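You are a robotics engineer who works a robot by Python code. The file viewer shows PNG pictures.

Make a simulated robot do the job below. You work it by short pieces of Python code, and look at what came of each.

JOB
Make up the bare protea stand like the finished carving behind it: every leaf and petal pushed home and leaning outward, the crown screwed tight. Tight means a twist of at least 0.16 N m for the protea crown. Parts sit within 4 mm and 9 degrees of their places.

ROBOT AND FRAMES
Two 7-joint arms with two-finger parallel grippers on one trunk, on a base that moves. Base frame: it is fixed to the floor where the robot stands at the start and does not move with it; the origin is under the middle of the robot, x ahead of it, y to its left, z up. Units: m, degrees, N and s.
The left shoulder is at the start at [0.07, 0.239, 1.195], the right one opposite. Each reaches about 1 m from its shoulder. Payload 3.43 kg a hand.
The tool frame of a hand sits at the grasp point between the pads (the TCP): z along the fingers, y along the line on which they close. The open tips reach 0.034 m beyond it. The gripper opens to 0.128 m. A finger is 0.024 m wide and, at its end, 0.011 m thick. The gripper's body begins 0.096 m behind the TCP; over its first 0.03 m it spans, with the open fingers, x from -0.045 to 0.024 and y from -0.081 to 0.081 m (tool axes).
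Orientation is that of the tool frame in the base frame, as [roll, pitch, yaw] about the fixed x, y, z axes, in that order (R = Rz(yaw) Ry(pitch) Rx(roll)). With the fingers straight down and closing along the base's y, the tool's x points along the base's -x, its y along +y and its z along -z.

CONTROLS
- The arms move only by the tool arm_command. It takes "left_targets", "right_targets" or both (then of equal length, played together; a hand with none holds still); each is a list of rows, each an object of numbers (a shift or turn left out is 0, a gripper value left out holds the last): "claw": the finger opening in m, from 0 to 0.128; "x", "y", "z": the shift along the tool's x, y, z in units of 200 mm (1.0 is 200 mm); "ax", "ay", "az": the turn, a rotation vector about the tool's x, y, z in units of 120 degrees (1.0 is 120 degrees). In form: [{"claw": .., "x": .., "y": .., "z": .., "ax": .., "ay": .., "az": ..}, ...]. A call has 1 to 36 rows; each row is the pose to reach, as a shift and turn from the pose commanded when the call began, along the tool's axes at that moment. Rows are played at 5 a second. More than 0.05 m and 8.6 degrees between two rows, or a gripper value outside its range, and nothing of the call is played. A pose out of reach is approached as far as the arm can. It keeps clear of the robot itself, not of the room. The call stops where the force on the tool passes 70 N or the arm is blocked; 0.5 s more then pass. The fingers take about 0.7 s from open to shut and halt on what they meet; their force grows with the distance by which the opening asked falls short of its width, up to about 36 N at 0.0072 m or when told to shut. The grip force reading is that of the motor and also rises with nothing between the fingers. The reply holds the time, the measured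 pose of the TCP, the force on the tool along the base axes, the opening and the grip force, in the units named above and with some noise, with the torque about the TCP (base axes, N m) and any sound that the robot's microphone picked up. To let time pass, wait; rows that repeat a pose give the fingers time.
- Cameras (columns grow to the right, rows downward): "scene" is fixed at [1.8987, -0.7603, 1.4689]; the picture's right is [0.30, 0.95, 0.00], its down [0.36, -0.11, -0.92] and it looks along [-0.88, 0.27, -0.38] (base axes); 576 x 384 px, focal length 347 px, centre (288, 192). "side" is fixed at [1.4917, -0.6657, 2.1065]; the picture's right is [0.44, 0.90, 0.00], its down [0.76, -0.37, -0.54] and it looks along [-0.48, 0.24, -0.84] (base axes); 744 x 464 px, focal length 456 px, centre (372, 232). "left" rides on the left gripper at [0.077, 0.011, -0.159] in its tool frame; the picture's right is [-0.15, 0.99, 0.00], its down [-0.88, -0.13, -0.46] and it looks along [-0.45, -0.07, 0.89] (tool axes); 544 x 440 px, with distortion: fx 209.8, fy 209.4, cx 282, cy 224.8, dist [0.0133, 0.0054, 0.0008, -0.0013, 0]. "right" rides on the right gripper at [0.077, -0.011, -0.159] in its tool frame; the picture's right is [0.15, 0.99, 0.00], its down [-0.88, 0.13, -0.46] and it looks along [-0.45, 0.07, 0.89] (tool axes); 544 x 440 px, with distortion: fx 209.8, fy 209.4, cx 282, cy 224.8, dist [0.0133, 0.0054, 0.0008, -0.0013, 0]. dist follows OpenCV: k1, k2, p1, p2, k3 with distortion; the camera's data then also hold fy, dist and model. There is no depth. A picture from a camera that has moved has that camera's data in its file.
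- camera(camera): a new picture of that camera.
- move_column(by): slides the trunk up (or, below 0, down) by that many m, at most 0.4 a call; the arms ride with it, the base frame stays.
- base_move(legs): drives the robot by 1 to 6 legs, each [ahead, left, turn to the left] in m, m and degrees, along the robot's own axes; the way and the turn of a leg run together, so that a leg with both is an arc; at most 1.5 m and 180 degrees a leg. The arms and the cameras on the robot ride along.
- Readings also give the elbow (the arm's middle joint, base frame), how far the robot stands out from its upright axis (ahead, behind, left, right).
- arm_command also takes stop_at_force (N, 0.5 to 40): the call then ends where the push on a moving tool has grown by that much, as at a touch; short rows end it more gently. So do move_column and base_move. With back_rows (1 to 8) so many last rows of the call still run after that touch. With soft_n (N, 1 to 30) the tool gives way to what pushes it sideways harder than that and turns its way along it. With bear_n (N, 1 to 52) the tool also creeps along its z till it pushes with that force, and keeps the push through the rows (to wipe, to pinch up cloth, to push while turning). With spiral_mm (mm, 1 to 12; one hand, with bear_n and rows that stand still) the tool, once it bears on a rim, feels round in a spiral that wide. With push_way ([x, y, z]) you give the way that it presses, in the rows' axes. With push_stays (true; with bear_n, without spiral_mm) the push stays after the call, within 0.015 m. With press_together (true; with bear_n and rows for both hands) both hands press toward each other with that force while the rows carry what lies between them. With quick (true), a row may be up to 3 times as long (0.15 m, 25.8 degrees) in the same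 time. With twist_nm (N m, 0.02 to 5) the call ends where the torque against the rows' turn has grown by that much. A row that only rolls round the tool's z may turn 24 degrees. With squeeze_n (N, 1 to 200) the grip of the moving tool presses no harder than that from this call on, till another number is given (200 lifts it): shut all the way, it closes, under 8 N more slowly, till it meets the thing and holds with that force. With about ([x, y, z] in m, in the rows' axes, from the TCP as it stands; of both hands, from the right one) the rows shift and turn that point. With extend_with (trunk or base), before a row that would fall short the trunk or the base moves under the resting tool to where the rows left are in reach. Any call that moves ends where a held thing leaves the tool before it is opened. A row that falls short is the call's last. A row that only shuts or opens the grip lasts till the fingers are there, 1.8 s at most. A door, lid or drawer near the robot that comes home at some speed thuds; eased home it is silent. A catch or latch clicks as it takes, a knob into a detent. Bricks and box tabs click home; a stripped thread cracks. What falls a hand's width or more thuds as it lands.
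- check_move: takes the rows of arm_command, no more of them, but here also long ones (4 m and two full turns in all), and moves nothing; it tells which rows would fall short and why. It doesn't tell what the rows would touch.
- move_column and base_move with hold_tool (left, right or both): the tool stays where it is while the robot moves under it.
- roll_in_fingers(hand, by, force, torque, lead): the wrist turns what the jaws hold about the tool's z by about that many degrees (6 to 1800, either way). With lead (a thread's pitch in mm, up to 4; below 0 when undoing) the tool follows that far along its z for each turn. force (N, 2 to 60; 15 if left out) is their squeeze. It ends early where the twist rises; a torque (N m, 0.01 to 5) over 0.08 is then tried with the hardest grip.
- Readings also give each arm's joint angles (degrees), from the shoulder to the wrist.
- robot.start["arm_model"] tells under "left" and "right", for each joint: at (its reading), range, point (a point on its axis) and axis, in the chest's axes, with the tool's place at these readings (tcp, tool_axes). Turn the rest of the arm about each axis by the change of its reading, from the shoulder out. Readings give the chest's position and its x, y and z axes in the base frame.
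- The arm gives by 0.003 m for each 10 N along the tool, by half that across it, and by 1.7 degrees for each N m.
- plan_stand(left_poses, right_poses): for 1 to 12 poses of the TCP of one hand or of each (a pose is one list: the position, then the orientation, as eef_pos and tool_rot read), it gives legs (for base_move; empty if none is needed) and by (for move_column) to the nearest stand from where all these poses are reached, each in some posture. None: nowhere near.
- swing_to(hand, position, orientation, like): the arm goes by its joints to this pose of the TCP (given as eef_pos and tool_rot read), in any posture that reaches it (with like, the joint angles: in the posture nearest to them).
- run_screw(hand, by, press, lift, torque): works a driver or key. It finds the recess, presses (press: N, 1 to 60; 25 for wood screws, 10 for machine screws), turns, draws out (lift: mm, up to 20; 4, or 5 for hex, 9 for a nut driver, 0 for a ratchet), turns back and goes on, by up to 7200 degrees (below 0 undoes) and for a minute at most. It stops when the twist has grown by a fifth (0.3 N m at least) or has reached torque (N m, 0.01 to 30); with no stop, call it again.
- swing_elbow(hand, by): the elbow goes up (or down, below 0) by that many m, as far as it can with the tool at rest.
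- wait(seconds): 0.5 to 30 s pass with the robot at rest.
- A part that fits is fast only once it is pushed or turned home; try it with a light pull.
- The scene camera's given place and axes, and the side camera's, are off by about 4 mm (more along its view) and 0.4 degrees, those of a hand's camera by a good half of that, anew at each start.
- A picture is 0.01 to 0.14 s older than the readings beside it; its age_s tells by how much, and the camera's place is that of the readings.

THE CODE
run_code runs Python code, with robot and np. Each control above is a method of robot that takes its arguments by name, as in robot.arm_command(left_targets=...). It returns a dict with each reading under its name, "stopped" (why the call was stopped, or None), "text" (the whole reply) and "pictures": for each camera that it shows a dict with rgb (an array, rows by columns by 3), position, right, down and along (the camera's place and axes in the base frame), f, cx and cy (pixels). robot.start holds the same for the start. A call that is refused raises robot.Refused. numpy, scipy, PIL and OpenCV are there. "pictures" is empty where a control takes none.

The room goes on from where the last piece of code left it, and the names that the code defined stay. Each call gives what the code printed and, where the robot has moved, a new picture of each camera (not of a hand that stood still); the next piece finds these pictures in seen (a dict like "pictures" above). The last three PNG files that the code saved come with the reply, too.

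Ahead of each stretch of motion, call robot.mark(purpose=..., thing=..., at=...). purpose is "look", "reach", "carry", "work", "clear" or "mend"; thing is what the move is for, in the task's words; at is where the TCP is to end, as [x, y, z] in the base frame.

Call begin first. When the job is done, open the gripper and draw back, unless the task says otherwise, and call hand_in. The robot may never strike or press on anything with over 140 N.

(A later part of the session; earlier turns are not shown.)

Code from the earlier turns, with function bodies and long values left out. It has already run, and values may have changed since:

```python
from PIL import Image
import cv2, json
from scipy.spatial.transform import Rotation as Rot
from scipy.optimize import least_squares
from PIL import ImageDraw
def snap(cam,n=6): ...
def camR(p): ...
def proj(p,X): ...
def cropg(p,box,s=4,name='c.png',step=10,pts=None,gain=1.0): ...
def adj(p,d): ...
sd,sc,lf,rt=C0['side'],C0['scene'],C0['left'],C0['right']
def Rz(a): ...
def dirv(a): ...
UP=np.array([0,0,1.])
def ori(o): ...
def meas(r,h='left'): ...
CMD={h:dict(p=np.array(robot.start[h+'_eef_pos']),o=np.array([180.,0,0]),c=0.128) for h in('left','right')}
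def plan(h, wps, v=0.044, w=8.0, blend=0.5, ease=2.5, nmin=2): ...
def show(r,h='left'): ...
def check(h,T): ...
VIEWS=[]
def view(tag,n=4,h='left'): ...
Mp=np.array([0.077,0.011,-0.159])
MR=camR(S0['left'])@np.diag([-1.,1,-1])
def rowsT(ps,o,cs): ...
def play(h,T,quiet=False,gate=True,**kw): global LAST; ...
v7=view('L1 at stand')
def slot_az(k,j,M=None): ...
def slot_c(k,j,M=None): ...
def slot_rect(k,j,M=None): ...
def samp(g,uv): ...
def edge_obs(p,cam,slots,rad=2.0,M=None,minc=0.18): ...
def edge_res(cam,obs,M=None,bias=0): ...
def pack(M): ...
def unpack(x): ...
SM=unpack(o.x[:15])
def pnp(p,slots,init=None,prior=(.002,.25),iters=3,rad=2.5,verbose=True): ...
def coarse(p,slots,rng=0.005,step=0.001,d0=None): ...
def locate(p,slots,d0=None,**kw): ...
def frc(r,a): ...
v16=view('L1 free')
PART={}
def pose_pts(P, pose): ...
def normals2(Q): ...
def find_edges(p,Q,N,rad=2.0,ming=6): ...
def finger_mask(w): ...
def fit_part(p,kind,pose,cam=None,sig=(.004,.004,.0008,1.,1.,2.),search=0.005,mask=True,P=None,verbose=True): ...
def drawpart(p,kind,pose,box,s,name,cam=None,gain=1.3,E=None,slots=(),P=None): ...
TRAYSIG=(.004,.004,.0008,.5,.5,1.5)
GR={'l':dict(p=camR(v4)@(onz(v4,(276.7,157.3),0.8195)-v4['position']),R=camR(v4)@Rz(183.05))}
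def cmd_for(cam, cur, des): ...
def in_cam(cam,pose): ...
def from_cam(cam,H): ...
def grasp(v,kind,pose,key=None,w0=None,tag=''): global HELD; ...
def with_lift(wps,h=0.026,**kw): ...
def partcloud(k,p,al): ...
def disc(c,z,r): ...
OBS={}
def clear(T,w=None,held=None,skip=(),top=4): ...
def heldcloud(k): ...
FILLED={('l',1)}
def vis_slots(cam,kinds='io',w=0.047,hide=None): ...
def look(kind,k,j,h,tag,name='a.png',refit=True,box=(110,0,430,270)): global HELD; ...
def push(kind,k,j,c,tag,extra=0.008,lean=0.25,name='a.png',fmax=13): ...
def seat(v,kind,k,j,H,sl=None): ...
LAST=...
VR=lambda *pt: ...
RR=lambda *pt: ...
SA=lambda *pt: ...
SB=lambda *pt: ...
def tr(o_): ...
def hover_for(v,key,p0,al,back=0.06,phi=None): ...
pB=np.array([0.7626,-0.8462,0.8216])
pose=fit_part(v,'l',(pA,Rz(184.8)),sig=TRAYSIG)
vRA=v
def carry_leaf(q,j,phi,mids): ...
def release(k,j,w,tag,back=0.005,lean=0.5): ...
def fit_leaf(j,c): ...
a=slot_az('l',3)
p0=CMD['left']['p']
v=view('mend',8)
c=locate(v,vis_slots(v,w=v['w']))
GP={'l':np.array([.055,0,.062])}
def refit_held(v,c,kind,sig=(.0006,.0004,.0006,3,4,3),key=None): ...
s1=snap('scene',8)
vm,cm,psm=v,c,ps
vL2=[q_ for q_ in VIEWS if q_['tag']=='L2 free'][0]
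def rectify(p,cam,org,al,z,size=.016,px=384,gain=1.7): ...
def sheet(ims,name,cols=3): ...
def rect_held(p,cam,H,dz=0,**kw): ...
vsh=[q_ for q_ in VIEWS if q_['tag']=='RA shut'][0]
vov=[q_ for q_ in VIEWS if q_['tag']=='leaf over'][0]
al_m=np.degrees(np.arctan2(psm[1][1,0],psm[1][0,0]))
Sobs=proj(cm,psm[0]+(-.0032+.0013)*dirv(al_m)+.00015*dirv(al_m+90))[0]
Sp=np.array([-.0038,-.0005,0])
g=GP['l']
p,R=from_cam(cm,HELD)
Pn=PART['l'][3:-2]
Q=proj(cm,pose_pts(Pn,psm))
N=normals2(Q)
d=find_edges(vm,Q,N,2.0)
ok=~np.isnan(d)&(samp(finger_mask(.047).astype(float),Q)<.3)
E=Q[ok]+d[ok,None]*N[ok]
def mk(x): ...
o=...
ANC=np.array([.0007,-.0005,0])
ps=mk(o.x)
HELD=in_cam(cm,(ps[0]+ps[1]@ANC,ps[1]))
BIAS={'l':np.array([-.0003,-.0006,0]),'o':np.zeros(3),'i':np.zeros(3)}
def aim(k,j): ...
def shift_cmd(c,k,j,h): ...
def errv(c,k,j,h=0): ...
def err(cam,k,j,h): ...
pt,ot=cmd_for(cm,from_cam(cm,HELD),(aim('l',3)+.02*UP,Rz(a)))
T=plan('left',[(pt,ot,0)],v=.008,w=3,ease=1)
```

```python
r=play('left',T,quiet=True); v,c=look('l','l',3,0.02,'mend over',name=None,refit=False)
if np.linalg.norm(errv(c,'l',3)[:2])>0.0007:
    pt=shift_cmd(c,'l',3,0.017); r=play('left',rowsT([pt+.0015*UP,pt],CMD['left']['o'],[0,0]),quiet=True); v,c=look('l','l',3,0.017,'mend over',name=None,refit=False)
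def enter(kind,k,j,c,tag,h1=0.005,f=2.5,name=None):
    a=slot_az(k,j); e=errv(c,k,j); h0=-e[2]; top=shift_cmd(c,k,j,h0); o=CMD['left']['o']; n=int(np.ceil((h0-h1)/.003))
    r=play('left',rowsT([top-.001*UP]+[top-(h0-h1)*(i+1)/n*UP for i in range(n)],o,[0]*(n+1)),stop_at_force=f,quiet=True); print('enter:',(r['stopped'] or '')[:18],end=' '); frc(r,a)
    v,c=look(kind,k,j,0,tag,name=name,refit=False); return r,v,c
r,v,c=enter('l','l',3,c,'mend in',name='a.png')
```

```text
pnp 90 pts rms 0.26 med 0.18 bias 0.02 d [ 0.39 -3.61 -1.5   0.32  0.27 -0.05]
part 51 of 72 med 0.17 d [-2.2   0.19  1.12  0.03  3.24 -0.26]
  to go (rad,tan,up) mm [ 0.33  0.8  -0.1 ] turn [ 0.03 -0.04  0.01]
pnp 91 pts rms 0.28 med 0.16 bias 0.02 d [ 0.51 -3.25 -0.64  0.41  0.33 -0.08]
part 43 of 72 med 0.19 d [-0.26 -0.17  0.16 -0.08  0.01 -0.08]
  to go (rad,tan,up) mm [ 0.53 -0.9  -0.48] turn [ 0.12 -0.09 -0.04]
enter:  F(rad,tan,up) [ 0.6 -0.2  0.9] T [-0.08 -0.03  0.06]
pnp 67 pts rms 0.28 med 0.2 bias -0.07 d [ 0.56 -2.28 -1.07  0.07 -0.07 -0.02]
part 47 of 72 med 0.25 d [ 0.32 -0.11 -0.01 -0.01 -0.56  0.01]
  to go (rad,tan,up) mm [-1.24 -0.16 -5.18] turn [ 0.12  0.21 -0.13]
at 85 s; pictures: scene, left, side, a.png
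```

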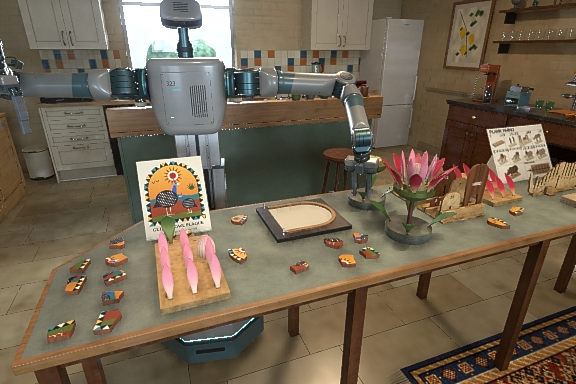

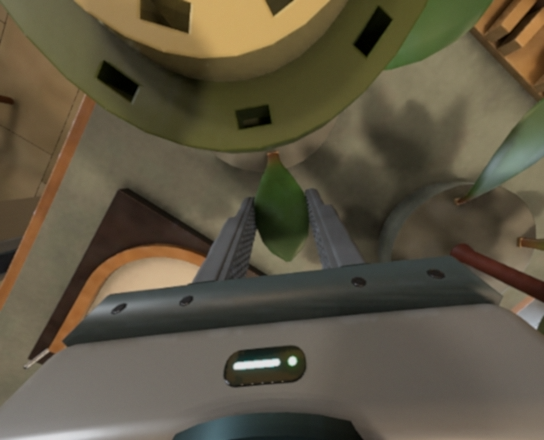

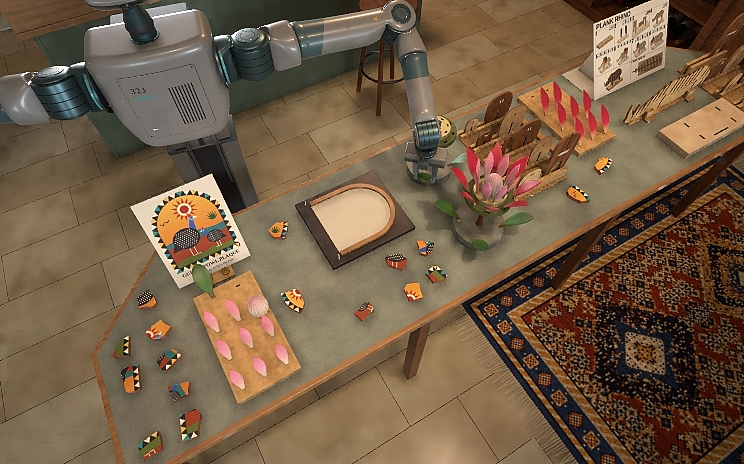

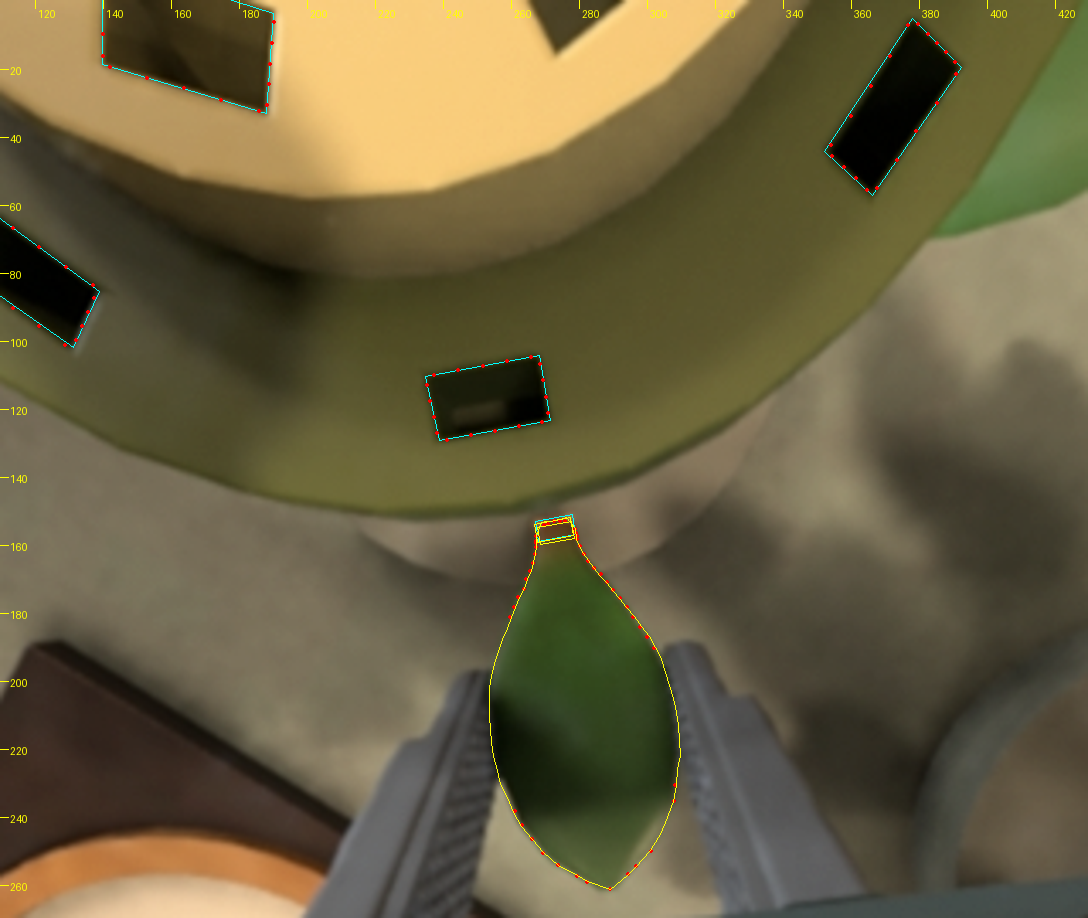

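```python
def push(kind,k,j,c,tag,extra=0.008,lean=0.5,name=None,fmax=22):
    a=slot_az(k,j); e=errv(c,k,j); h0=-e[2]; top=CMD['left']['p']; o=CMD['left']['o']; tot=h0+extra; n=int(np.ceil(tot/.003))
    ds=[tot*(i+1)/n for i in range(n)]+[tot]
    r=play('left',rowsT([top-d*UP-lean*(.25*min(d,h0)+max(0,d-h0))*dirv(a) for d in ds],o,[0]*len(ds)),stop_at_force=fmax,quiet=True); print('push:',(r['stopped'] or '')[:18],'w',r['left_grip_width'],end=' '); frc(r,a)
    extra_=[l for l in r['text'].split('\n') if not l.startswith(('time','left','right','trunk','robot x','stands','chest','stopped'))]
    if extra_: print(extra_)
    v,c=look(kind,k,j,0,tag,name=name,refit=False); return r,v,c
robot.mark(purpose='work',thing='leaf',at=list(CMD['left']['p']-0.006*UP))
r,v,c=push('l','l',3,c,'leaf'); sl=[('o',6),('o',7),('o',0)]; seat(v,'l','l',3,None,sl)
if r['left_force'][2]>8 and errv(c,'l',3)[2]>0:
    r=release('l',3,0.062,'leaf',back=.007); v=view('leaf free'); seat(v,'l','l',3,None,sl); show(r)
    sheet([rectify(v,v['fit'],slot_c('l',3),slot_az('l',3),.837)],'a.png',1)
```

```text
push:  w 0.0473 F(rad,tan,up) [ 5.7 -0.1 13. ] T [-0.04  0.    0.08]
pnp 58 pts rms 0.32 med 0.17 bias -0.07 d [ 0.36 -3.41 -1.18  0.19  0.16 -0.11]
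part 49 of 72 med 0.28 d [-0.34 -0.07  0.31 -0.04  0.04 -0.03]
  to go (rad,tan,up) mm [-1.58  0.26  1.66] turn [ 0.01  0.27 -0.08]
leaf seat [ 0.47 -1.06 -0.94] [-0.14 -0.22  0.03] widest [55.2 -0.9 61.3] 0.22
leaf free seat [-2.72 -0.81 -0.02] [-0.01  3.4   0.09] widest [55.9 -0.7 58.6] 0.18
t 87.4 stop: None | p [0.6817, -0.0666, 0.9099] o [497.32 -11.1    1.88] F [0.9, -0.6, -1.1] T [0.02, 0.0, -0.01] w 0.0623 g 0.1 
   q [91.5, 98.9, -122.5, 104.0, -105.9, 69.4, 155.8] elbow [0.4194, -0.0581, 1.3145]
    ["left joints allow a turn about the tool's z of: [320.0, -10.0]"]
at 87 s; pictures: scene, left, side, a.png
```

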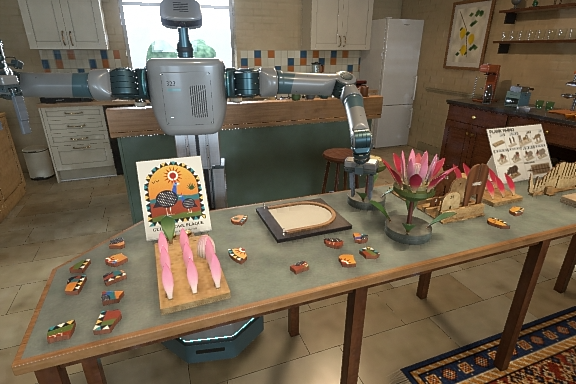

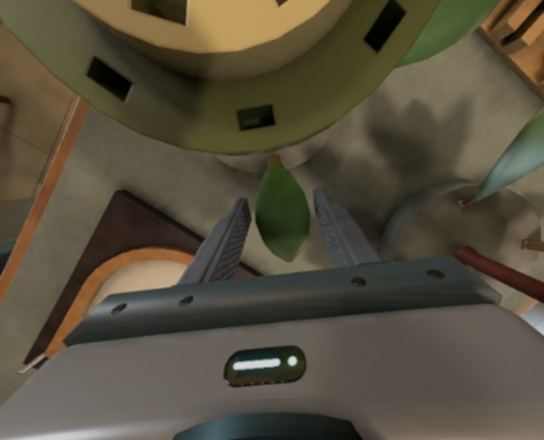

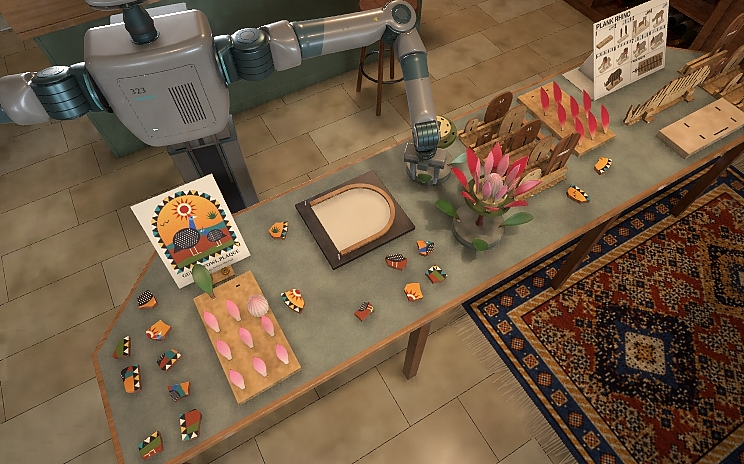

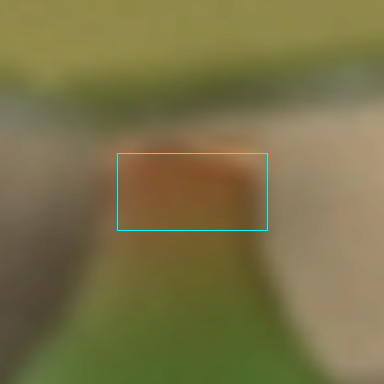

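```python
SV=[q_ for q_ in VIEWS if 'fit' in q_ and q_['tag'] not in('L1 push3','L1 push4','L1 push5','L1 unload','L2 push2')]
print(len(SV))
FSAVE=set(FILLED); FILLED.clear()
OB=[]
for q_ in SV:
    sl=vis_slots(q_['fit'],w=q_['w'])
    if q_ is v7: sl=sl+[('l',1)]
    if q_ is vm: sl=sl+[('l',3)]
    ob=edge_obs(q_,q_['fit'],sl,rad=1.75); e=edge_res(q_['fit'],ob); OB.append([o_ for o_,x in zip(ob,e) if abs(x)<1.0])
FILLED.update(FSAVE)
def mounted(p,m):
    q={k:p[k] for k in('f','fy','cx','cy','dist')}; R=camR(p); q['position']=p['position']+R.T@m[:3]; q['right'],q['down'],q['along']=Rot.from_rotvec(m[3:6]).as_matrix()@R; return q
def fast_res(cam,ob,M,bias):
    keys=sorted({o_[:2] for o_ in ob}); Q=proj(cam,np.concatenate([slot_rect(k,j,M) for k,j in keys])).reshape(-1,4,2)
    ix=np.array([keys.index(o_[:2]) for o_ in ob]); e=np.array([o_[2] for o_ in ob]); uv=np.array([o_[3] for o_ in ob])
    a=Q[ix,e]; b=Q[ix,(e+1)%4]; d=b-a; d/=np.linalg.norm(d,axis=1)[:,None]; n=np.c_[d[:,1],-d[:,0]]; n*=np.sign((n*((a+b)/2-Q[ix].mean(1))).sum(1))[:,None]
    return (n*(uv-a)).sum(1)-bias
stR=[q_['position'][1]<-0.01 and q_['position'][0]>0.6 for q_ in SV]
def fBA(x):
    M=unpack(x[:15]); m=x[15:21]; r=[]
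    for n,(q_,ob) in enumerate(zip(SV,OB)):
        d=x[25+6*n:31+6*n]; cam=adj(mounted(q_,m),d+(np.r_[x[22:25],0,0,0] if stR[n] else 0)); r+=[fast_res(cam,ob,M,x[21])/.35,d[:3]/.0007,d[3:]/np.radians(.1)]
    r+=[m[:3]/.002,m[3:]/np.radians(.3),x[22:25]/.003,[(x[12]-.837)/.001,(x[13]-x[9])/1e-4,(x[14]-x[10])/1e-4,x[21]/.2,(x[7]-.0628)/.0003]]
    return np.concatenate(r)
import time; t0=time.time()
o=least_squares(fBA,np.r_[pack(SM),np.zeros(10+6*len(SV))],loss='soft_l1',x_scale='jac',max_nfev=12)
print(time.time()-t0,unpack(o.x[:15])); print('mount',o.x[15:21]*[1e3,1e3,1e3,57.3,57.3,57.3],'bias',o.x[21],'stance',o.x[22:25]*1e3)
D=o.x[25:].reshape(-1,6)*[1e3,1e3,1e3,57.3,57.3,57.3]; print(D.std(0)); 
for n,(q_,ob) in enumerate(zip(SV,OB)):
    cam=adj(mounted(q_,o.x[15:21]),o.x[25+6*n:31+6*n]+(np.r_[o.x[22:25],0,0,0] if stR[n] else 0)); print(q_['tag'],len(ob),fast_res(cam,ob,unpack(o.x[:15]),o.x[21]).std().round(2),D[n].round(2))
xBA=o.x.copy()
```

```text
22
23.531837701797485 {'c': array([0.5906, 0.0127]), 'ph': np.float64(3.4455860682956927), 'i': [np.float64(0.041508398846635784), np.float64(1.0182655163943002), np.float64(0.012336765923159401), np.float64(0.006220288463262343)], 'o': [np.float64(0.06274901661287763), np.float64(1.001212928274456), np.float64(0.012504320659909893), np.float64(0.006440120655807063)], 'l': [np.float64(0.06766563447434243), np.float64(0.8369545482342461), np.float64(0.012522522710010626), np.float64(0.006429791329067968)]}
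mount [-0.0104  0.0941  0.0541  0.0256  0.0019  0.0114] bias -0.0038642835742732987 stance [ 0.012  -1.9646 -0.0699]
[0.6798 0.6931 0.4159 0.0716 0.0976 0.0849]
L1 at stand 69 0.71 [-0.24 -0.09 -0.09 -0.02  0.06 -0.14]
L1 over 84 0.63 [-0.52  0.04 -0.57  0.03  0.23 -0.  ]
L1 in 71 0.64 [-0.9   0.   -0.31  0.    0.05  0.  ]
L1 push 46 1.78 [-1.24 -0.19 -0.1  -0.07  0.14 -0.16]
L1 push2 38 0.48 [-1.41  0.11 -1.01  0.04  0.04  0.05]
L1 free 38 0.63 [-1.41 -0.49 -1.06 -0.08  0.05 -0.08]
L2 over 82 0.75 [ 0.57  0.08 -0.45  0.05 -0.26  0.06]
L2 72 0.51 [ 0.54  0.03 -0.11  0.02 -0.16  0.04]
L2 47 1.86 [ 0.04 -0.7   0.07 -0.11 -0.02  0.03]
L2 40 0.4 [ 0.97  0.53 -0.77  0.02 -0.05  0.03]
L2 free 40 0.59 [ 0.28 -0.06  0.05 -0.02 -0.07  0.06]
top 108 0.84 [-0.17 -0.45  0.6  -0.11  0.04 -0.  ]
leaf over 81 0.72 [-0.01 -1.24  0.18  0.07  0.01 -0.05]
leaf 81 0.68 [-0.03 -2.62  0.02  0.05  0.01  0.05]
leaf 47 0.25 [ 0.6   0.32 -0.46  0.02 -0.03  0.01]
leaf 38 0.28 [ 0.19  0.37 -0.16  0.02 -0.02 -0.02]
mend 42 0.35 [ 0.49 -0.52 -0.72  0.01 -0.03 -0.01]
mend over 90 0.94 [-0.02  0.04 -0.76 -0.21  0.01  0.2 ]
mend over 91 0.57 [-0.05 -0.02  0.02 -0.12  0.02  0.09]
mend in 67 1.08 [ 0.22 -0.18 -0.34 -0.08 -0.14 -0.16]
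leaf 53 0.41 [ 0.02 -0.73 -0.89 -0.04 -0.01  0.01]
leaf free 56 2.16 [ 1.1  -1.48 -0.4  -0.14 -0.02  0.13]
at 87 s; pictures: none, as the robot has not moved
```

```python
x0=np.r_[pack(SM),np.zeros(10),np.concatenate([q_['d'] for q_ in SV])]
t0=time.time(); o=least_squares(fBA,x0,x_scale='jac',max_nfev=15,method='trf')
print(time.time()-t0,o.status,pack(unpack(o.x[:15])).round(5)); print('mount',o.x[15:21]*[1e3,1e3,1e3,57.3,57.3,57.3],'bias',o.x[21],'stance',o.x[22:25]*1e3)
D=o.x[25:].reshape(-1,6)*[1e3,1e3,1e3,57.3,57.3,57.3]; print(D.std(0)); xBA=o.x.copy(); M2=unpack(o.x[:15]); CB={}
for n,(q_,ob) in enumerate(zip(SV,OB)):
    cam=adj(mounted(q_,o.x[15:21]),o.x[25+6*n:31+6*n]+(np.r_[o.x[22:25],0,0,0] if stR[n] else 0)); CB[id(q_)]=cam; print(q_['tag'],fast_res(cam,ob,M2,o.x[21]).std().round(2),end='; ')
vf3=VIEWS[-1]
sheet([rectify(q_,CB[id(q_)],slot_c('l',j,M2),slot_az('l',j,M2),.837,gain=g_,px=256) for q_,j,g_ in((v16,1,2.2),(vL2,0,1.7),(vf3,3,1.7),(vm,3,1.7),(v7,1,2.2))],'a.png',5)
```

```text
9.430080652236938 2 [0.5909 0.014  3.6046 0.0418 1.019  0.0124 0.0065 0.0627 1.0023 0.0125 0.0066 0.0659 0.8372 0.0125 0.0066]
mount [ 0.0231  1.7159  0.9224 -0.506  -0.0712  0.1462] bias -0.16969694480932557 stance [-0.0416 -0.3636  0.3875]
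[0.3749 0.7661 0.498  0.0372 0.0374 0.065 ]
L1 at stand 0.2; L1 over 0.19; L1 in 0.21; L1 push 0.22; L1 push2 0.2; L1 free 0.2; L2 over 0.16; L2 0.21; L2 0.21; L2 0.2; L2 free 0.18; top 0.14; leaf over 0.17; leaf 0.18; leaf 0.18; leaf 0.19; mend 0.2; mend over 0.18; mend over 0.19; mend in 0.23; leaf 0.26; leaf free 0.22;
at 87 s; pictures: a.png
```

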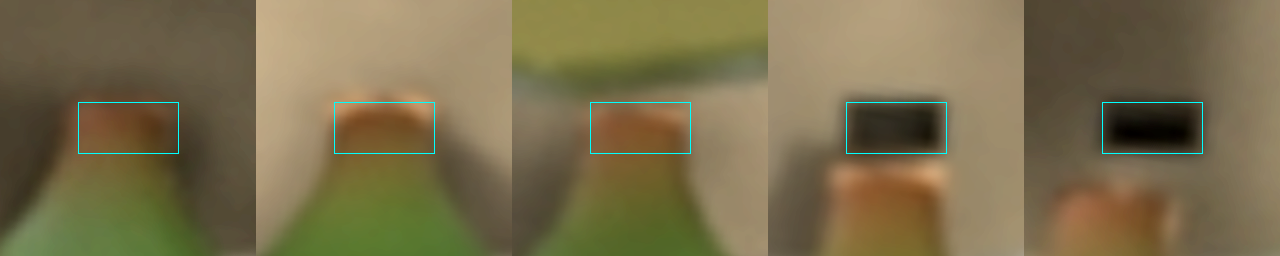

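```python
MOUNT=xBA[15:21].copy(); SM=M2; Rm=Rot.from_rotvec(MOUNT[3:]).as_matrix()
MR0,Mp0=MR.copy(),Mp.copy(); Mp=Mp0+MR0.T@MOUNT[:3]; MR=Rm@MR0
def tcp_from_cam(p): R=camR(p).T@MR; return p['position']-R@Mp,R
def remount(p): q=dict(p); q.update(mounted(p,MOUNT)); return q
def view(tag,n=4,h='left'):
    p=remount(snap(h,n)); p['tag']=tag; p['tcp']=meas(LAST,h); p['w']=LAST[h+'_grip_width']; VIEWS.append(p); return p
Rn=Rm@GR['l']['R']; X_=Rn.T@GR['l']['R']; PART['l']=PART['l']@X_.T; GP['l']=X_@GP['l']; GR['l']=dict(p=GR['l']['p'],R=Rn)
def locate(p,slots,d0=None,**kw): return pnp(p,slots,init=coarse(p,slots,d0=d0),prior=(.0012,.07),**kw)
BIAS['l']=np.array([.0006,-.0004,0]); SC=np.r_[SM['c'],0]
def place_cmd(v,k,j,h,out=0.0,phi=None):
    a=slot_az(k,j); pt,ot=cmd_for(v,from_cam(v,HELD),(aim(k,j)+h*UP+out*dirv(a),Rz(a)))
    if phi is not None: ot[0]=phi+(ot[0]-phi+180)%360-180
    return pt,ot
vv=view('at l3'); ps=fit_part(remount(vRA),'l',(pB,Rz(184.8)),sig=TRAYSIG); print(ps[0]); pB=ps[0]
pt,ot,ph_=hover_for(vv,'l',pB,184.8,phi=365); p0=CMD['left']['p']; zt=ori(CMD['left']['o'])[:,2]
robot.mark(purpose='reach',thing='leaf',at=list(pt))
T=plan('left',[(p0-.075*zt+[-.005,-.005,0],None,.062),([0.72,-0.42,1.04],[425,-15,0],None),(ph_+[.015,.04,.06],ot,.06),(ph_,None,None)])
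print(len(T)); assert clear(T,skip=('l3',))>0.012; clear(T)
r=play('left',T); v=view('RB hover'); vRB=v
pose=fit_part(v,'l',(pB,Rz(184.8)),sig=TRAYSIG)
if v['pfit'][2]<0.25 and v['pfit'][3]>55:
    q=grasp(v,'l',pose,tag='RB'); sheet([rect_held(q,q,HELD,gain=1.2)],'b.png',1)
```

```text
part 60 of 72 med 0.27 d [-0.19 -0.58 -1.11 -0.18 -0.04  0.74]
[ 0.7627 -0.8456  0.8205]
24
clearance mm [('model/body', 38), ('stand/body', 46), ('stand/finger', 50), ('model/wrist', 56)]
clearance mm [('l3/finger', 6), ('model/body', 38), ('stand/body', 46), ('stand/finger', 50)]
Traceback (most recent call last):
  File "code62", line 20, in <module>
    r=play('left',T); v=view('RB hover'); vRB=v
  File "code24", line 8, in play
    if 'every row is in reach' not in t: raise RuntimeError(t)
                                         ^^^^^^^^^^^^^^^^^^^^^
RuntimeError: left hand would fall short: row 12, 13, 14, 15, 16, 17, 18, 19 (row 12: joint 4 at its end (1 is at the shoulder); short by 0.042 m and 8.0 degrees; another posture of the arm reaches the last pose; with extend_with the robot looks for a place from which the rows are in reach)
at 87 s; pictures: scene, side
```

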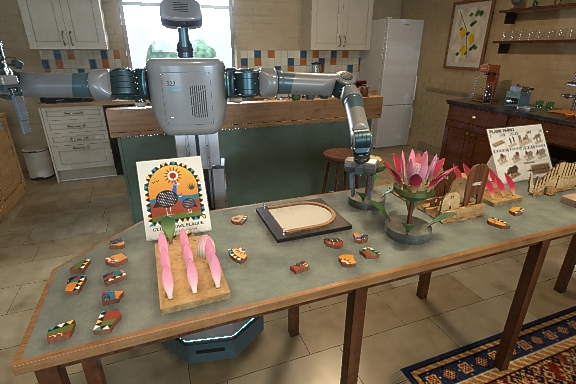

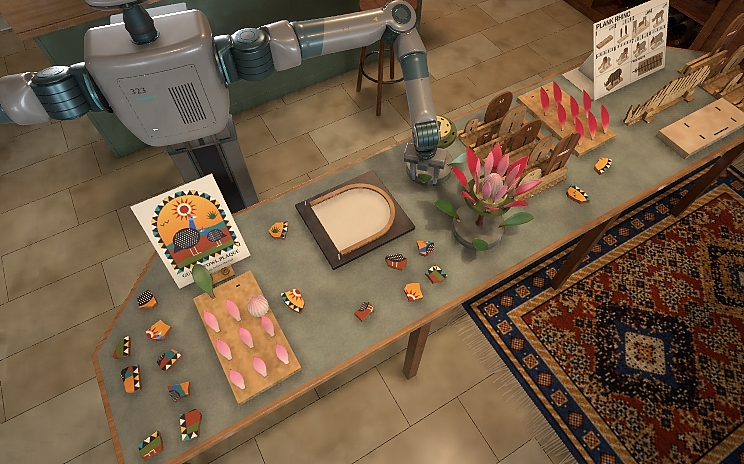

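```python
T=plan('left',[(p0-.075*zt+[-.005,-.005,0],None,.062),([0.765,-0.40,1.02],[425,-15,0],None),([0.75,-0.68,1.02],[378,-15,0],None),(ph_+[.005,.015,.045],ot,.06),(ph_,None,None)])
print(len(T)); assert clear(T,skip=('l3',))>0.012
r=play('left',T); v=view('RB hover'); vRB=v
pose=fit_part(v,'l',(pB,Rz(184.8)),sig=TRAYSIG)
if v['pfit'][2]<0.25 and v['pfit'][3]>55:
    q=grasp(v,'l',pose,tag='RB'); sheet([rect_held(q,q,HELD,gain=1.2)],'b.png',1)
```

```text
25
clearance mm [('model/body', 38), ('stand/body', 46), ('stand/finger', 51), ('model/wrist', 56)]
t 93.7 stop: None | p [0.6882, -0.8555, 0.9474] o [364.7  -14.8   -0.78] F [-0.3, -0.3, 0.8] T [-0.02, 0.03, 0.01] w 0.0603 g 0.1 
   q [83.7, -3.0, -111.0, 116.9, -115.3, 86.0, 137.4] elbow [0.8127, -0.5961, 1.275]
    ["left joints allow a turn about the tool's z of: [320.0, -50.0]"]
part 68 of 72 med 0.15 d [-1.79  0.77 -1.44  0.23  0.45 -0.07]
grasp at [ 0.7046 -0.8505  0.8951] [365.3 -15.2   0. ]
t 95.7 stop: None | p [0.7032, -0.85, 0.8897] o [364.77 -14.9   -0.49] F [-0.5, -0.6, 0.9] T [-0.01, 0.03, -0.05] w 0.0475 g 35.3 
   q [79.2, -1.7, -116.0, 112.4, -121.6, 81.9, 135.2] elbow [0.808, -0.5857, 1.2386]
    ["left joints allow a turn about the tool's z of: [320.0, -70.0]"]
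part 51 of 72 med 0.16 d [-1.74  3.67  2.38  1.5   0.   -1.54]
at 96 s; pictures: scene, left, side, b.png
```

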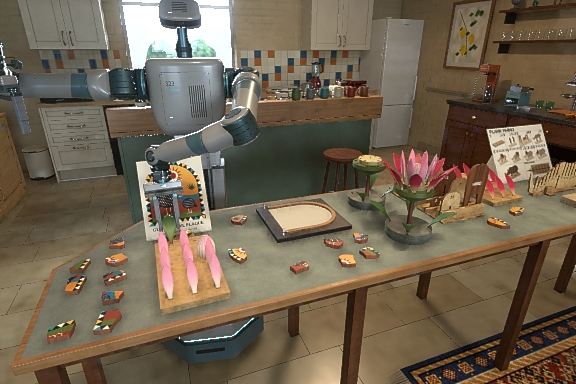

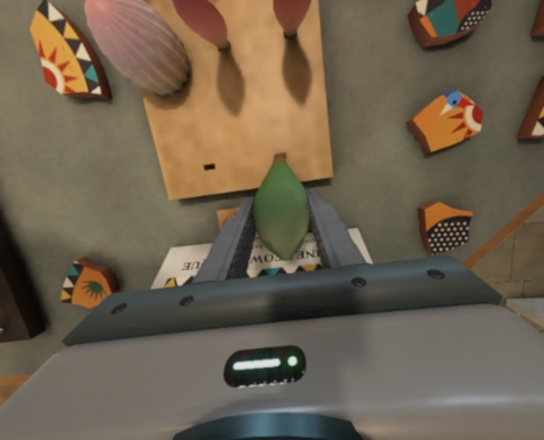

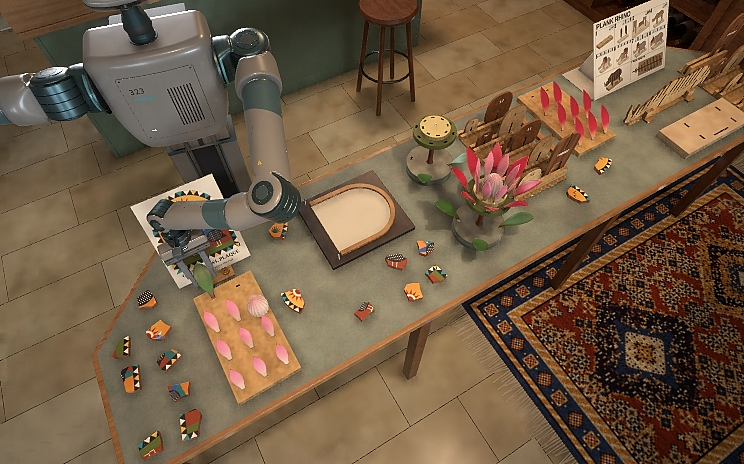

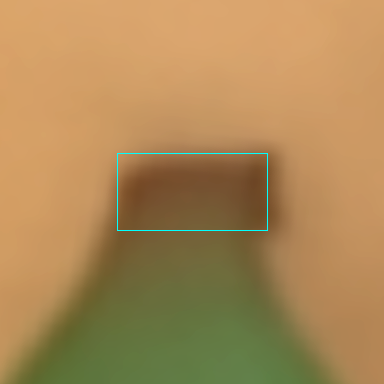

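```python
p_,R_h=from_cam(q,HELD); print(p_,np.degrees(Rot.from_matrix(Rz(185).T@R_h).as_rotvec()))
ps=fit_part(q,'l',(np.r_[p_[:2],0.8192],Rz(184)),search=0,sig=(.002,.002,.001,1.5,1.0,2)); HELD=in_cam(q,ps); print(ps[0],np.degrees(Rot.from_matrix(Rz(185).T@ps[1]).as_rotvec()))
a=slot_az('l',2); pt,ot=place_cmd(q,'l',2,0.028,0.0,phi=408)
robot.mark(purpose='carry',thing='leaf',at=list(pt-0.028*UP))
T=with_lift([([0.735,-0.78,1.0],[366,-15,0],0),([0.765,-0.42,1.01],[385,-15,0],0),([0.58,-0.2,1.0],[402,-15,0],0),(pt+.03*dirv(a)+.035*UP,ot,0),(pt+.012*dirv(a)+.015*UP,None,0),(pt,None,0)])
print(len(T),check('left',T)); clear(np.r_[T,rowsT([pt-.03*UP],ot,[0])],w=.047,held=heldcloud('l'),top=6)
```

```text
[ 0.7633 -0.8469  0.8191] [ 1.3397 -0.1579 -2.0938]
part 52 of 72 med 0.14 d [-0.    0.2   0.29  2.66 -0.18  0.01]
[ 0.7633 -0.8471  0.8195] [ 2.6576 -0.2081 -0.9883]
28 left hand would fall short: row 16, 17, 18, 19, 20, 21, 22, 23, 24, 25, 26, 27, 28 (row 16: joint 4 at its end (1 is at the shoulder); short by 0.021 m and 1.0 degrees; another posture of the arm reaches the last pose; with extend_with the robot looks for a place from which the rows are in reach)
clearance mm [('stand/part', 13), ('stand/finger', 47), ('card/body', 51), ('stand/body', 52), ('card/finger', 52), ('card/part', 53)]
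at 96 s; pictures: scene, side
```

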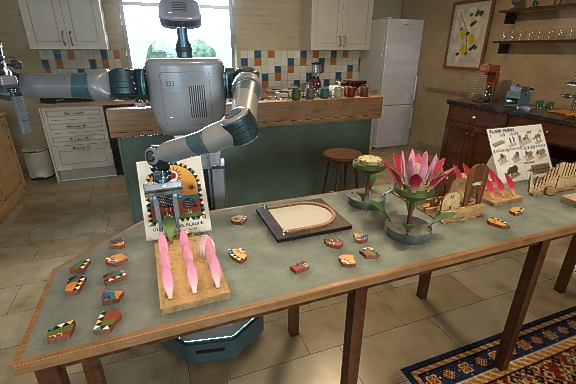

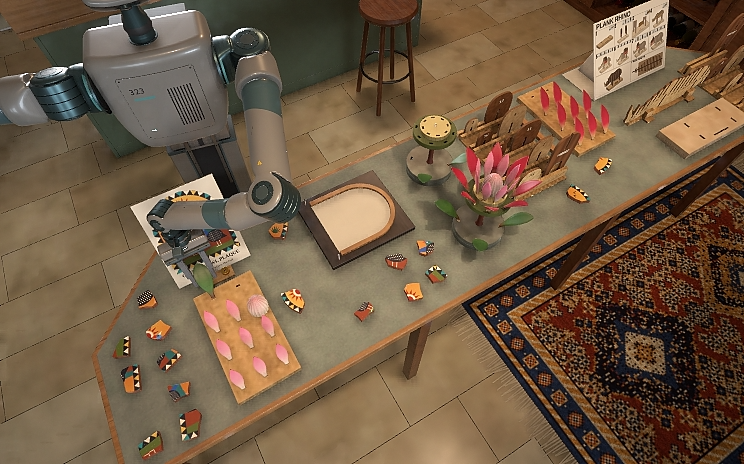

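```python
T=with_lift([([0.735,-0.78,0.99],[366,-15,0],0),([0.765,-0.55,0.98],[378,-15,0],0),([0.745,-0.31,0.965],[390,-15,0],0),([0.60,-0.175,0.96],[402,-15,0],0),(pt+.02*dirv(a)+.018*UP,ot,0),(pt,None,0)])
OBS['crown']=np.r_[disc([.861,-.732],.84,.033),disc([.861,-.732],.87,.03),disc([.861,-.732],.90,.015)]
PINK={(i,j):np.array([0.8705,-0.8655,0.8205])+i*.095*dirv(5)+j*.066*dirv(95) for i in range(3) for j in range(3) if (i,j)!=(0,2)}
for k_,p_ in PINK.items(): OBS[f'pink{k_}']=partcloud('i',p_,185)
print(len(T)); assert clear(T,w=.047,held=heldcloud('l'))>0.009
r=play('left',T); v,c=look('l','l',2,0.028,'leaf over',refit=False,name=None)
sheet([rect_held(v,c,HELD),rectify(v,c,slot_c('l',2),a,.837)],'a.png',2)
```

```text
28
clearance mm [('stand/part', 21), ('crown/part', 42), ('stand/finger', 51), ('card/body', 51)]
t 102.7 stop: None | p [0.5122, -0.0831, 0.9427] o [409.44 -15.51  -3.12] F [-0.7, -0.1, -0.8] T [0.03, 0.0, -0.04] w 0.0475 g 36.1 
   q [83.3, 130.2, -121.0, 129.7, -129.7, 56.4, 70.8] elbow [0.1995, -0.1129, 1.3485]
    ["left joints allow a turn about the tool's z of: [300.0, -120.0]"]
pnp 84 pts rms 0.2 med 0.12 bias -0.2 d [-0.65 -0.26  0.68 -0.01  0.01 -0.  ]
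part 52 of 72 med 0.26 d [ 0.54 -0.97 -1.67  0.03 -0.63  1.03]
  to go (rad,tan,up) mm [ 1.11 -4.31 -7.79] turn [-0.07 -0.36 -0.39]
at 103 s; pictures: scene, left, side, a.png
```

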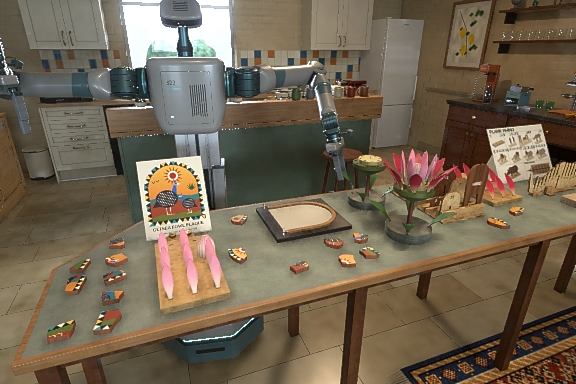

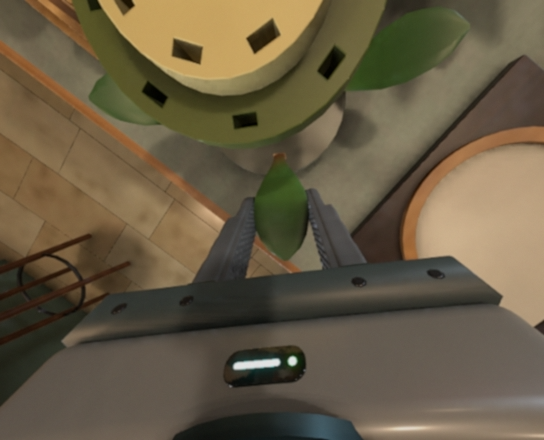

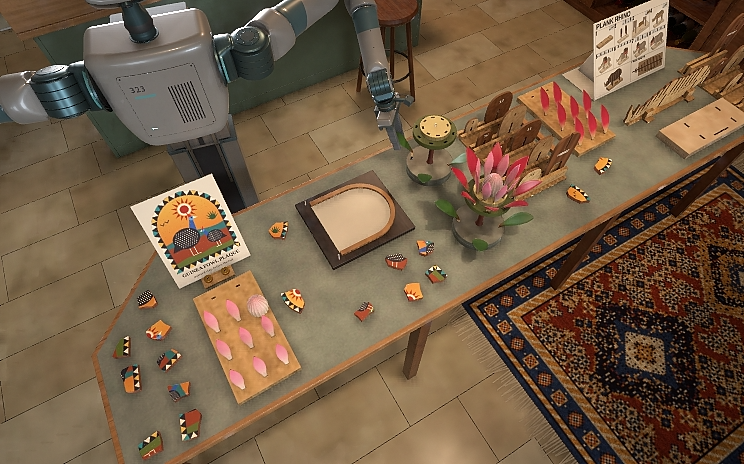

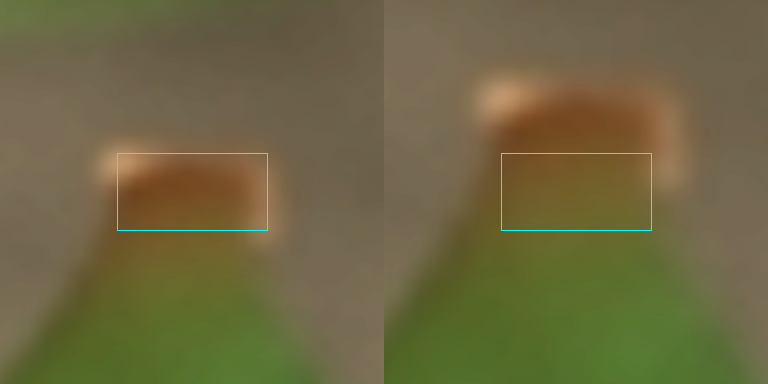

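```python
HELD=dict(p=HELD['p']+HELD['R']@np.array([.0008,-.0003,0]),R=HELD['R'])
def align(kind,k,j,c,tag,h=0.018,tol=0.0011,rot=True):
    for it in range(3):
        if it==0 and rot: pt,ot=cmd_for(c,from_cam(c,HELD),(aim(k,j)+h*UP,Rz(slot_az(k,j))))
        else: pt,ot=shift_cmd(c,k,j,h-.001*it),CMD['left']['o']
        p0=CMD['left']['p']; n=max(2,int(np.ceil(abs(p0[2]-pt[2])/.007)))
        T=np.array([np.r_[pt[:2],p0[2]+(pt[2]-p0[2])*(i+1)/n,ot,0] for i in range(n)])
        r=play('left',T,quiet=True,gate=False); v,c=look(kind,k,j,h,tag,name=None,refit=False)
        if np.linalg.norm(errv(c,k,j)[:2])<tol*(1.4+.4*it): break
    return v,c
robot.mark(purpose='work',thing='leaf',at=list(CMD['left']['p']-0.035*UP))
v,c=align('l','l',2,c,'leaf'); r,v,c=enter('l','l',2,c,'leaf'); sl=[('o',4),('o',5),('o',6)]
if not r['stopped'] and -errv(c,'l',2)[2]<0.008:
    r,v,c=push('l','l',2,c,'leaf'); seat(v,'l','l',2,None,sl)
    if r['left_force'][2]>8 and errv(c,'l',2)[2]>0:
        r=release('l',2,0.062,'leaf',back=.007); v=view('leaf free'); seat(v,'l','l',2,None,sl); show(r); c=v['fit']
sheet([rectify(v,c,slot_c('l',2),a,.837)],'a.png',1)
```

```text
pnp 69 pts rms 0.2 med 0.1 bias -0.2 d [-0.84 -0.7   0.91 -0.02 -0.05  0.07]
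part 49 of 72 med 0.28 d [-0.4  -0.11 -1.43  0.12 -0.43  0.51]
  to go (rad,tan,up) mm [0.68 1.47 0.32] turn [-0.15 -0.36  0.17]
pnp 67 pts rms 0.21 med 0.1 bias -0.22 d [-1.23  0.55 -0.19  0.01 -0.01  0.02]
part 47 of 72 med 0.26 d [-0.44  0.03 -1.45  0.2  -0.28  0.42]
  to go (rad,tan,up) mm [-0.2   0.38  1.14] turn [-0.11 -0.29  0.14]
enter: stopped in row 4 ( F(rad,tan,up) [ 1.  -0.7  0.2] T [-0.08 -0.1   0.03]
pnp 64 pts rms 0.21 med 0.11 bias -0.23 d [-0.49  0.69  0.3  -0.01 -0.03  0.02]
part 51 of 72 med 0.29 d [-1.17 -0.15 -0.53  0.23  0.08  0.75]
  to go (rad,tan,up) mm [ -0.8    0.25 -14.07] turn [-0.05  0.14  0.07]
at 106 s; pictures: scene, left, side, a.png
```

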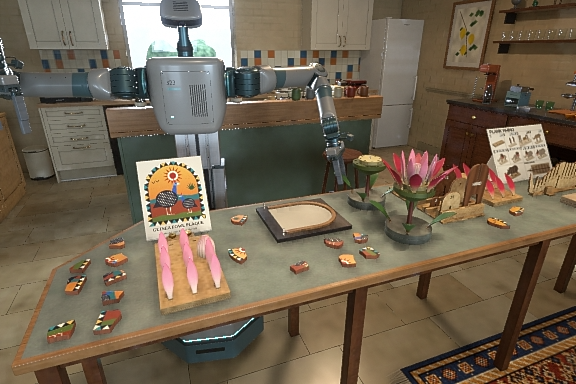

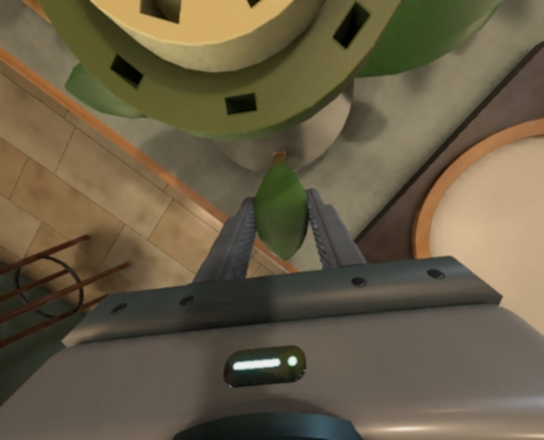

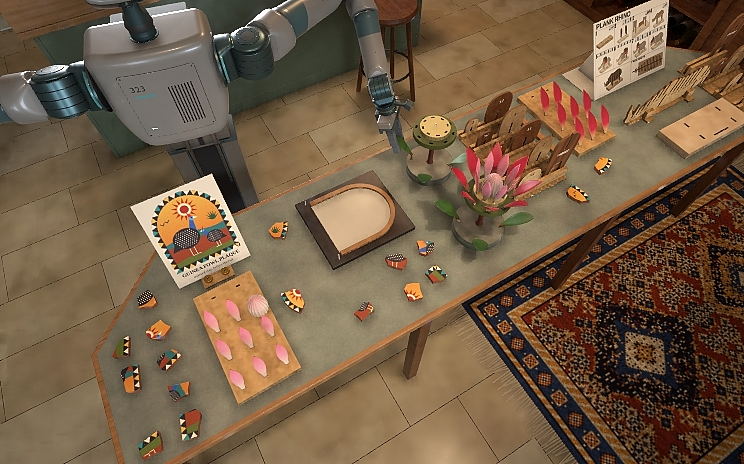

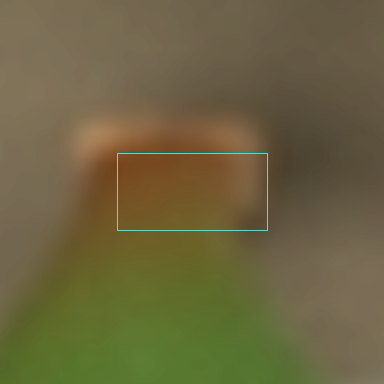

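```python
p0=CMD['left']['p']+.0007*dirv(a)-.0006*dirv(a+90)
r=play('left',rowsT([p0+.0003*UP]+[p0-d*UP for d in(.002,.004,.006,.008)],CMD['left']['o'],[0]*5),stop_at_force=3,quiet=True); print(r['stopped']); frc(r,a)
v,c=look('l','l',2,0,'leaf',name=None,refit=False); sheet([rect_held(v,c,HELD),rectify(v,c,slot_c('l',2),a,.837)],'a.png',2)
```

```text
stopped in row 3 (left hand): the force on the tool changed by as much as was asked; the commanded pose now lies on the row's line, as far along as the tool got
F(rad,tan,up) [ 2.   0.  -0.1] T [-0.01 -0.09  0.01]
pnp 52 pts rms 0.19 med 0.09 bias -0.22 d [ 0.82 -0.25 -0.06 -0.01 -0.01  0.04]
part 50 of 72 med 0.26 d [-2.02 -0.48  0.01  0.08  0.68  0.91]
  to go (rad,tan,up) mm [ -1.89  -0.51 -14.1 ] turn [-0.22  0.23  0.15]
at 107 s; pictures: scene, side, a.png
```

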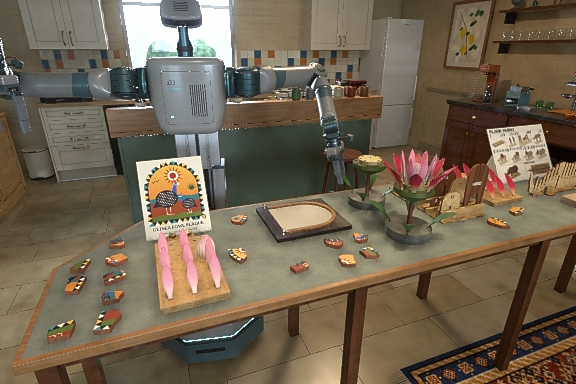

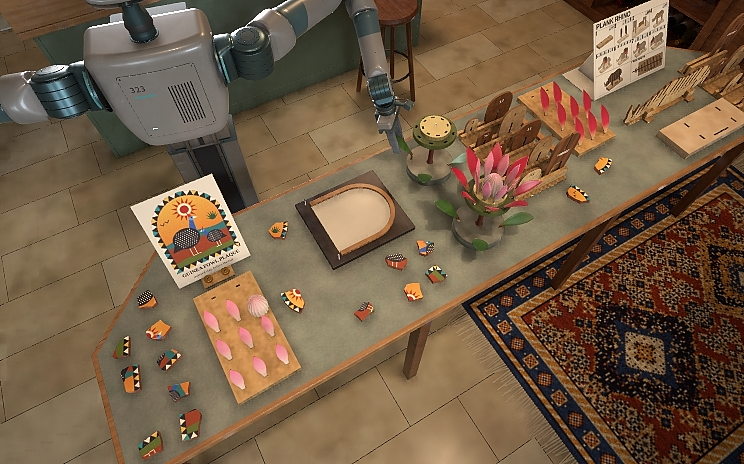

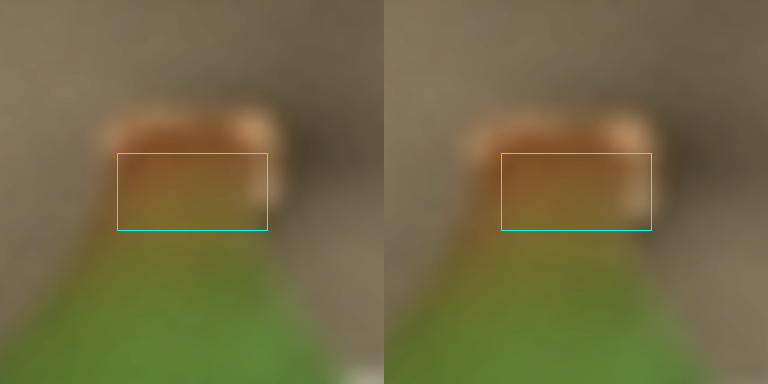

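```python
p0=CMD['left']['p']; robot.mark(purpose='mend',thing='leaf',at=list(p0+.004*UP+.007*dirv(a)))
r=play('left',rowsT([p0+.003*UP,p0+.004*UP+.003*dirv(a),p0+.004*UP+.007*dirv(a)],CMD['left']['o'],[0]*3),quiet=True); frc(r,a)
v,c=look('l','l',2,0,'leaf mend',name=None,refit=False); v=view('leaf mend',10); c=locate(v,vis_slots(v,w=v['w']))
sheet([rect_held(v,c,HELD,px=512,gain=2),rectify(v,c,slot_c('l',2),a,.837,px=512,gain=2)],'a.png',2)
s2=snap('side',10); cropg(s2,(392,130,432,170),20,'b.png',pts=proj(sd,np.array([slot_c('l',2)])))
```

```text
F(rad,tan,up) [-0.2  0.6 -0.5] T [-0.01  0.02  0.02]
pnp 46 pts rms 0.18 med 0.1 bias -0.29 d [ 0.31 -0.32  0.02 -0.02 -0.    0.02]
part 50 of 72 med 0.19 d [-3.17  0.18  1.3   0.09  2.63 -0.06]
  to go (rad,tan,up) mm [ -9.57   0.17 -19.08] turn [-0.18  0.06  0.08]
pnp 46 pts rms 0.18 med 0.09 bias -0.29 d [ 0.31 -0.31  0.01 -0.01 -0.    0.02]
at 109 s; pictures: scene, left, side, a.png, b.png
```

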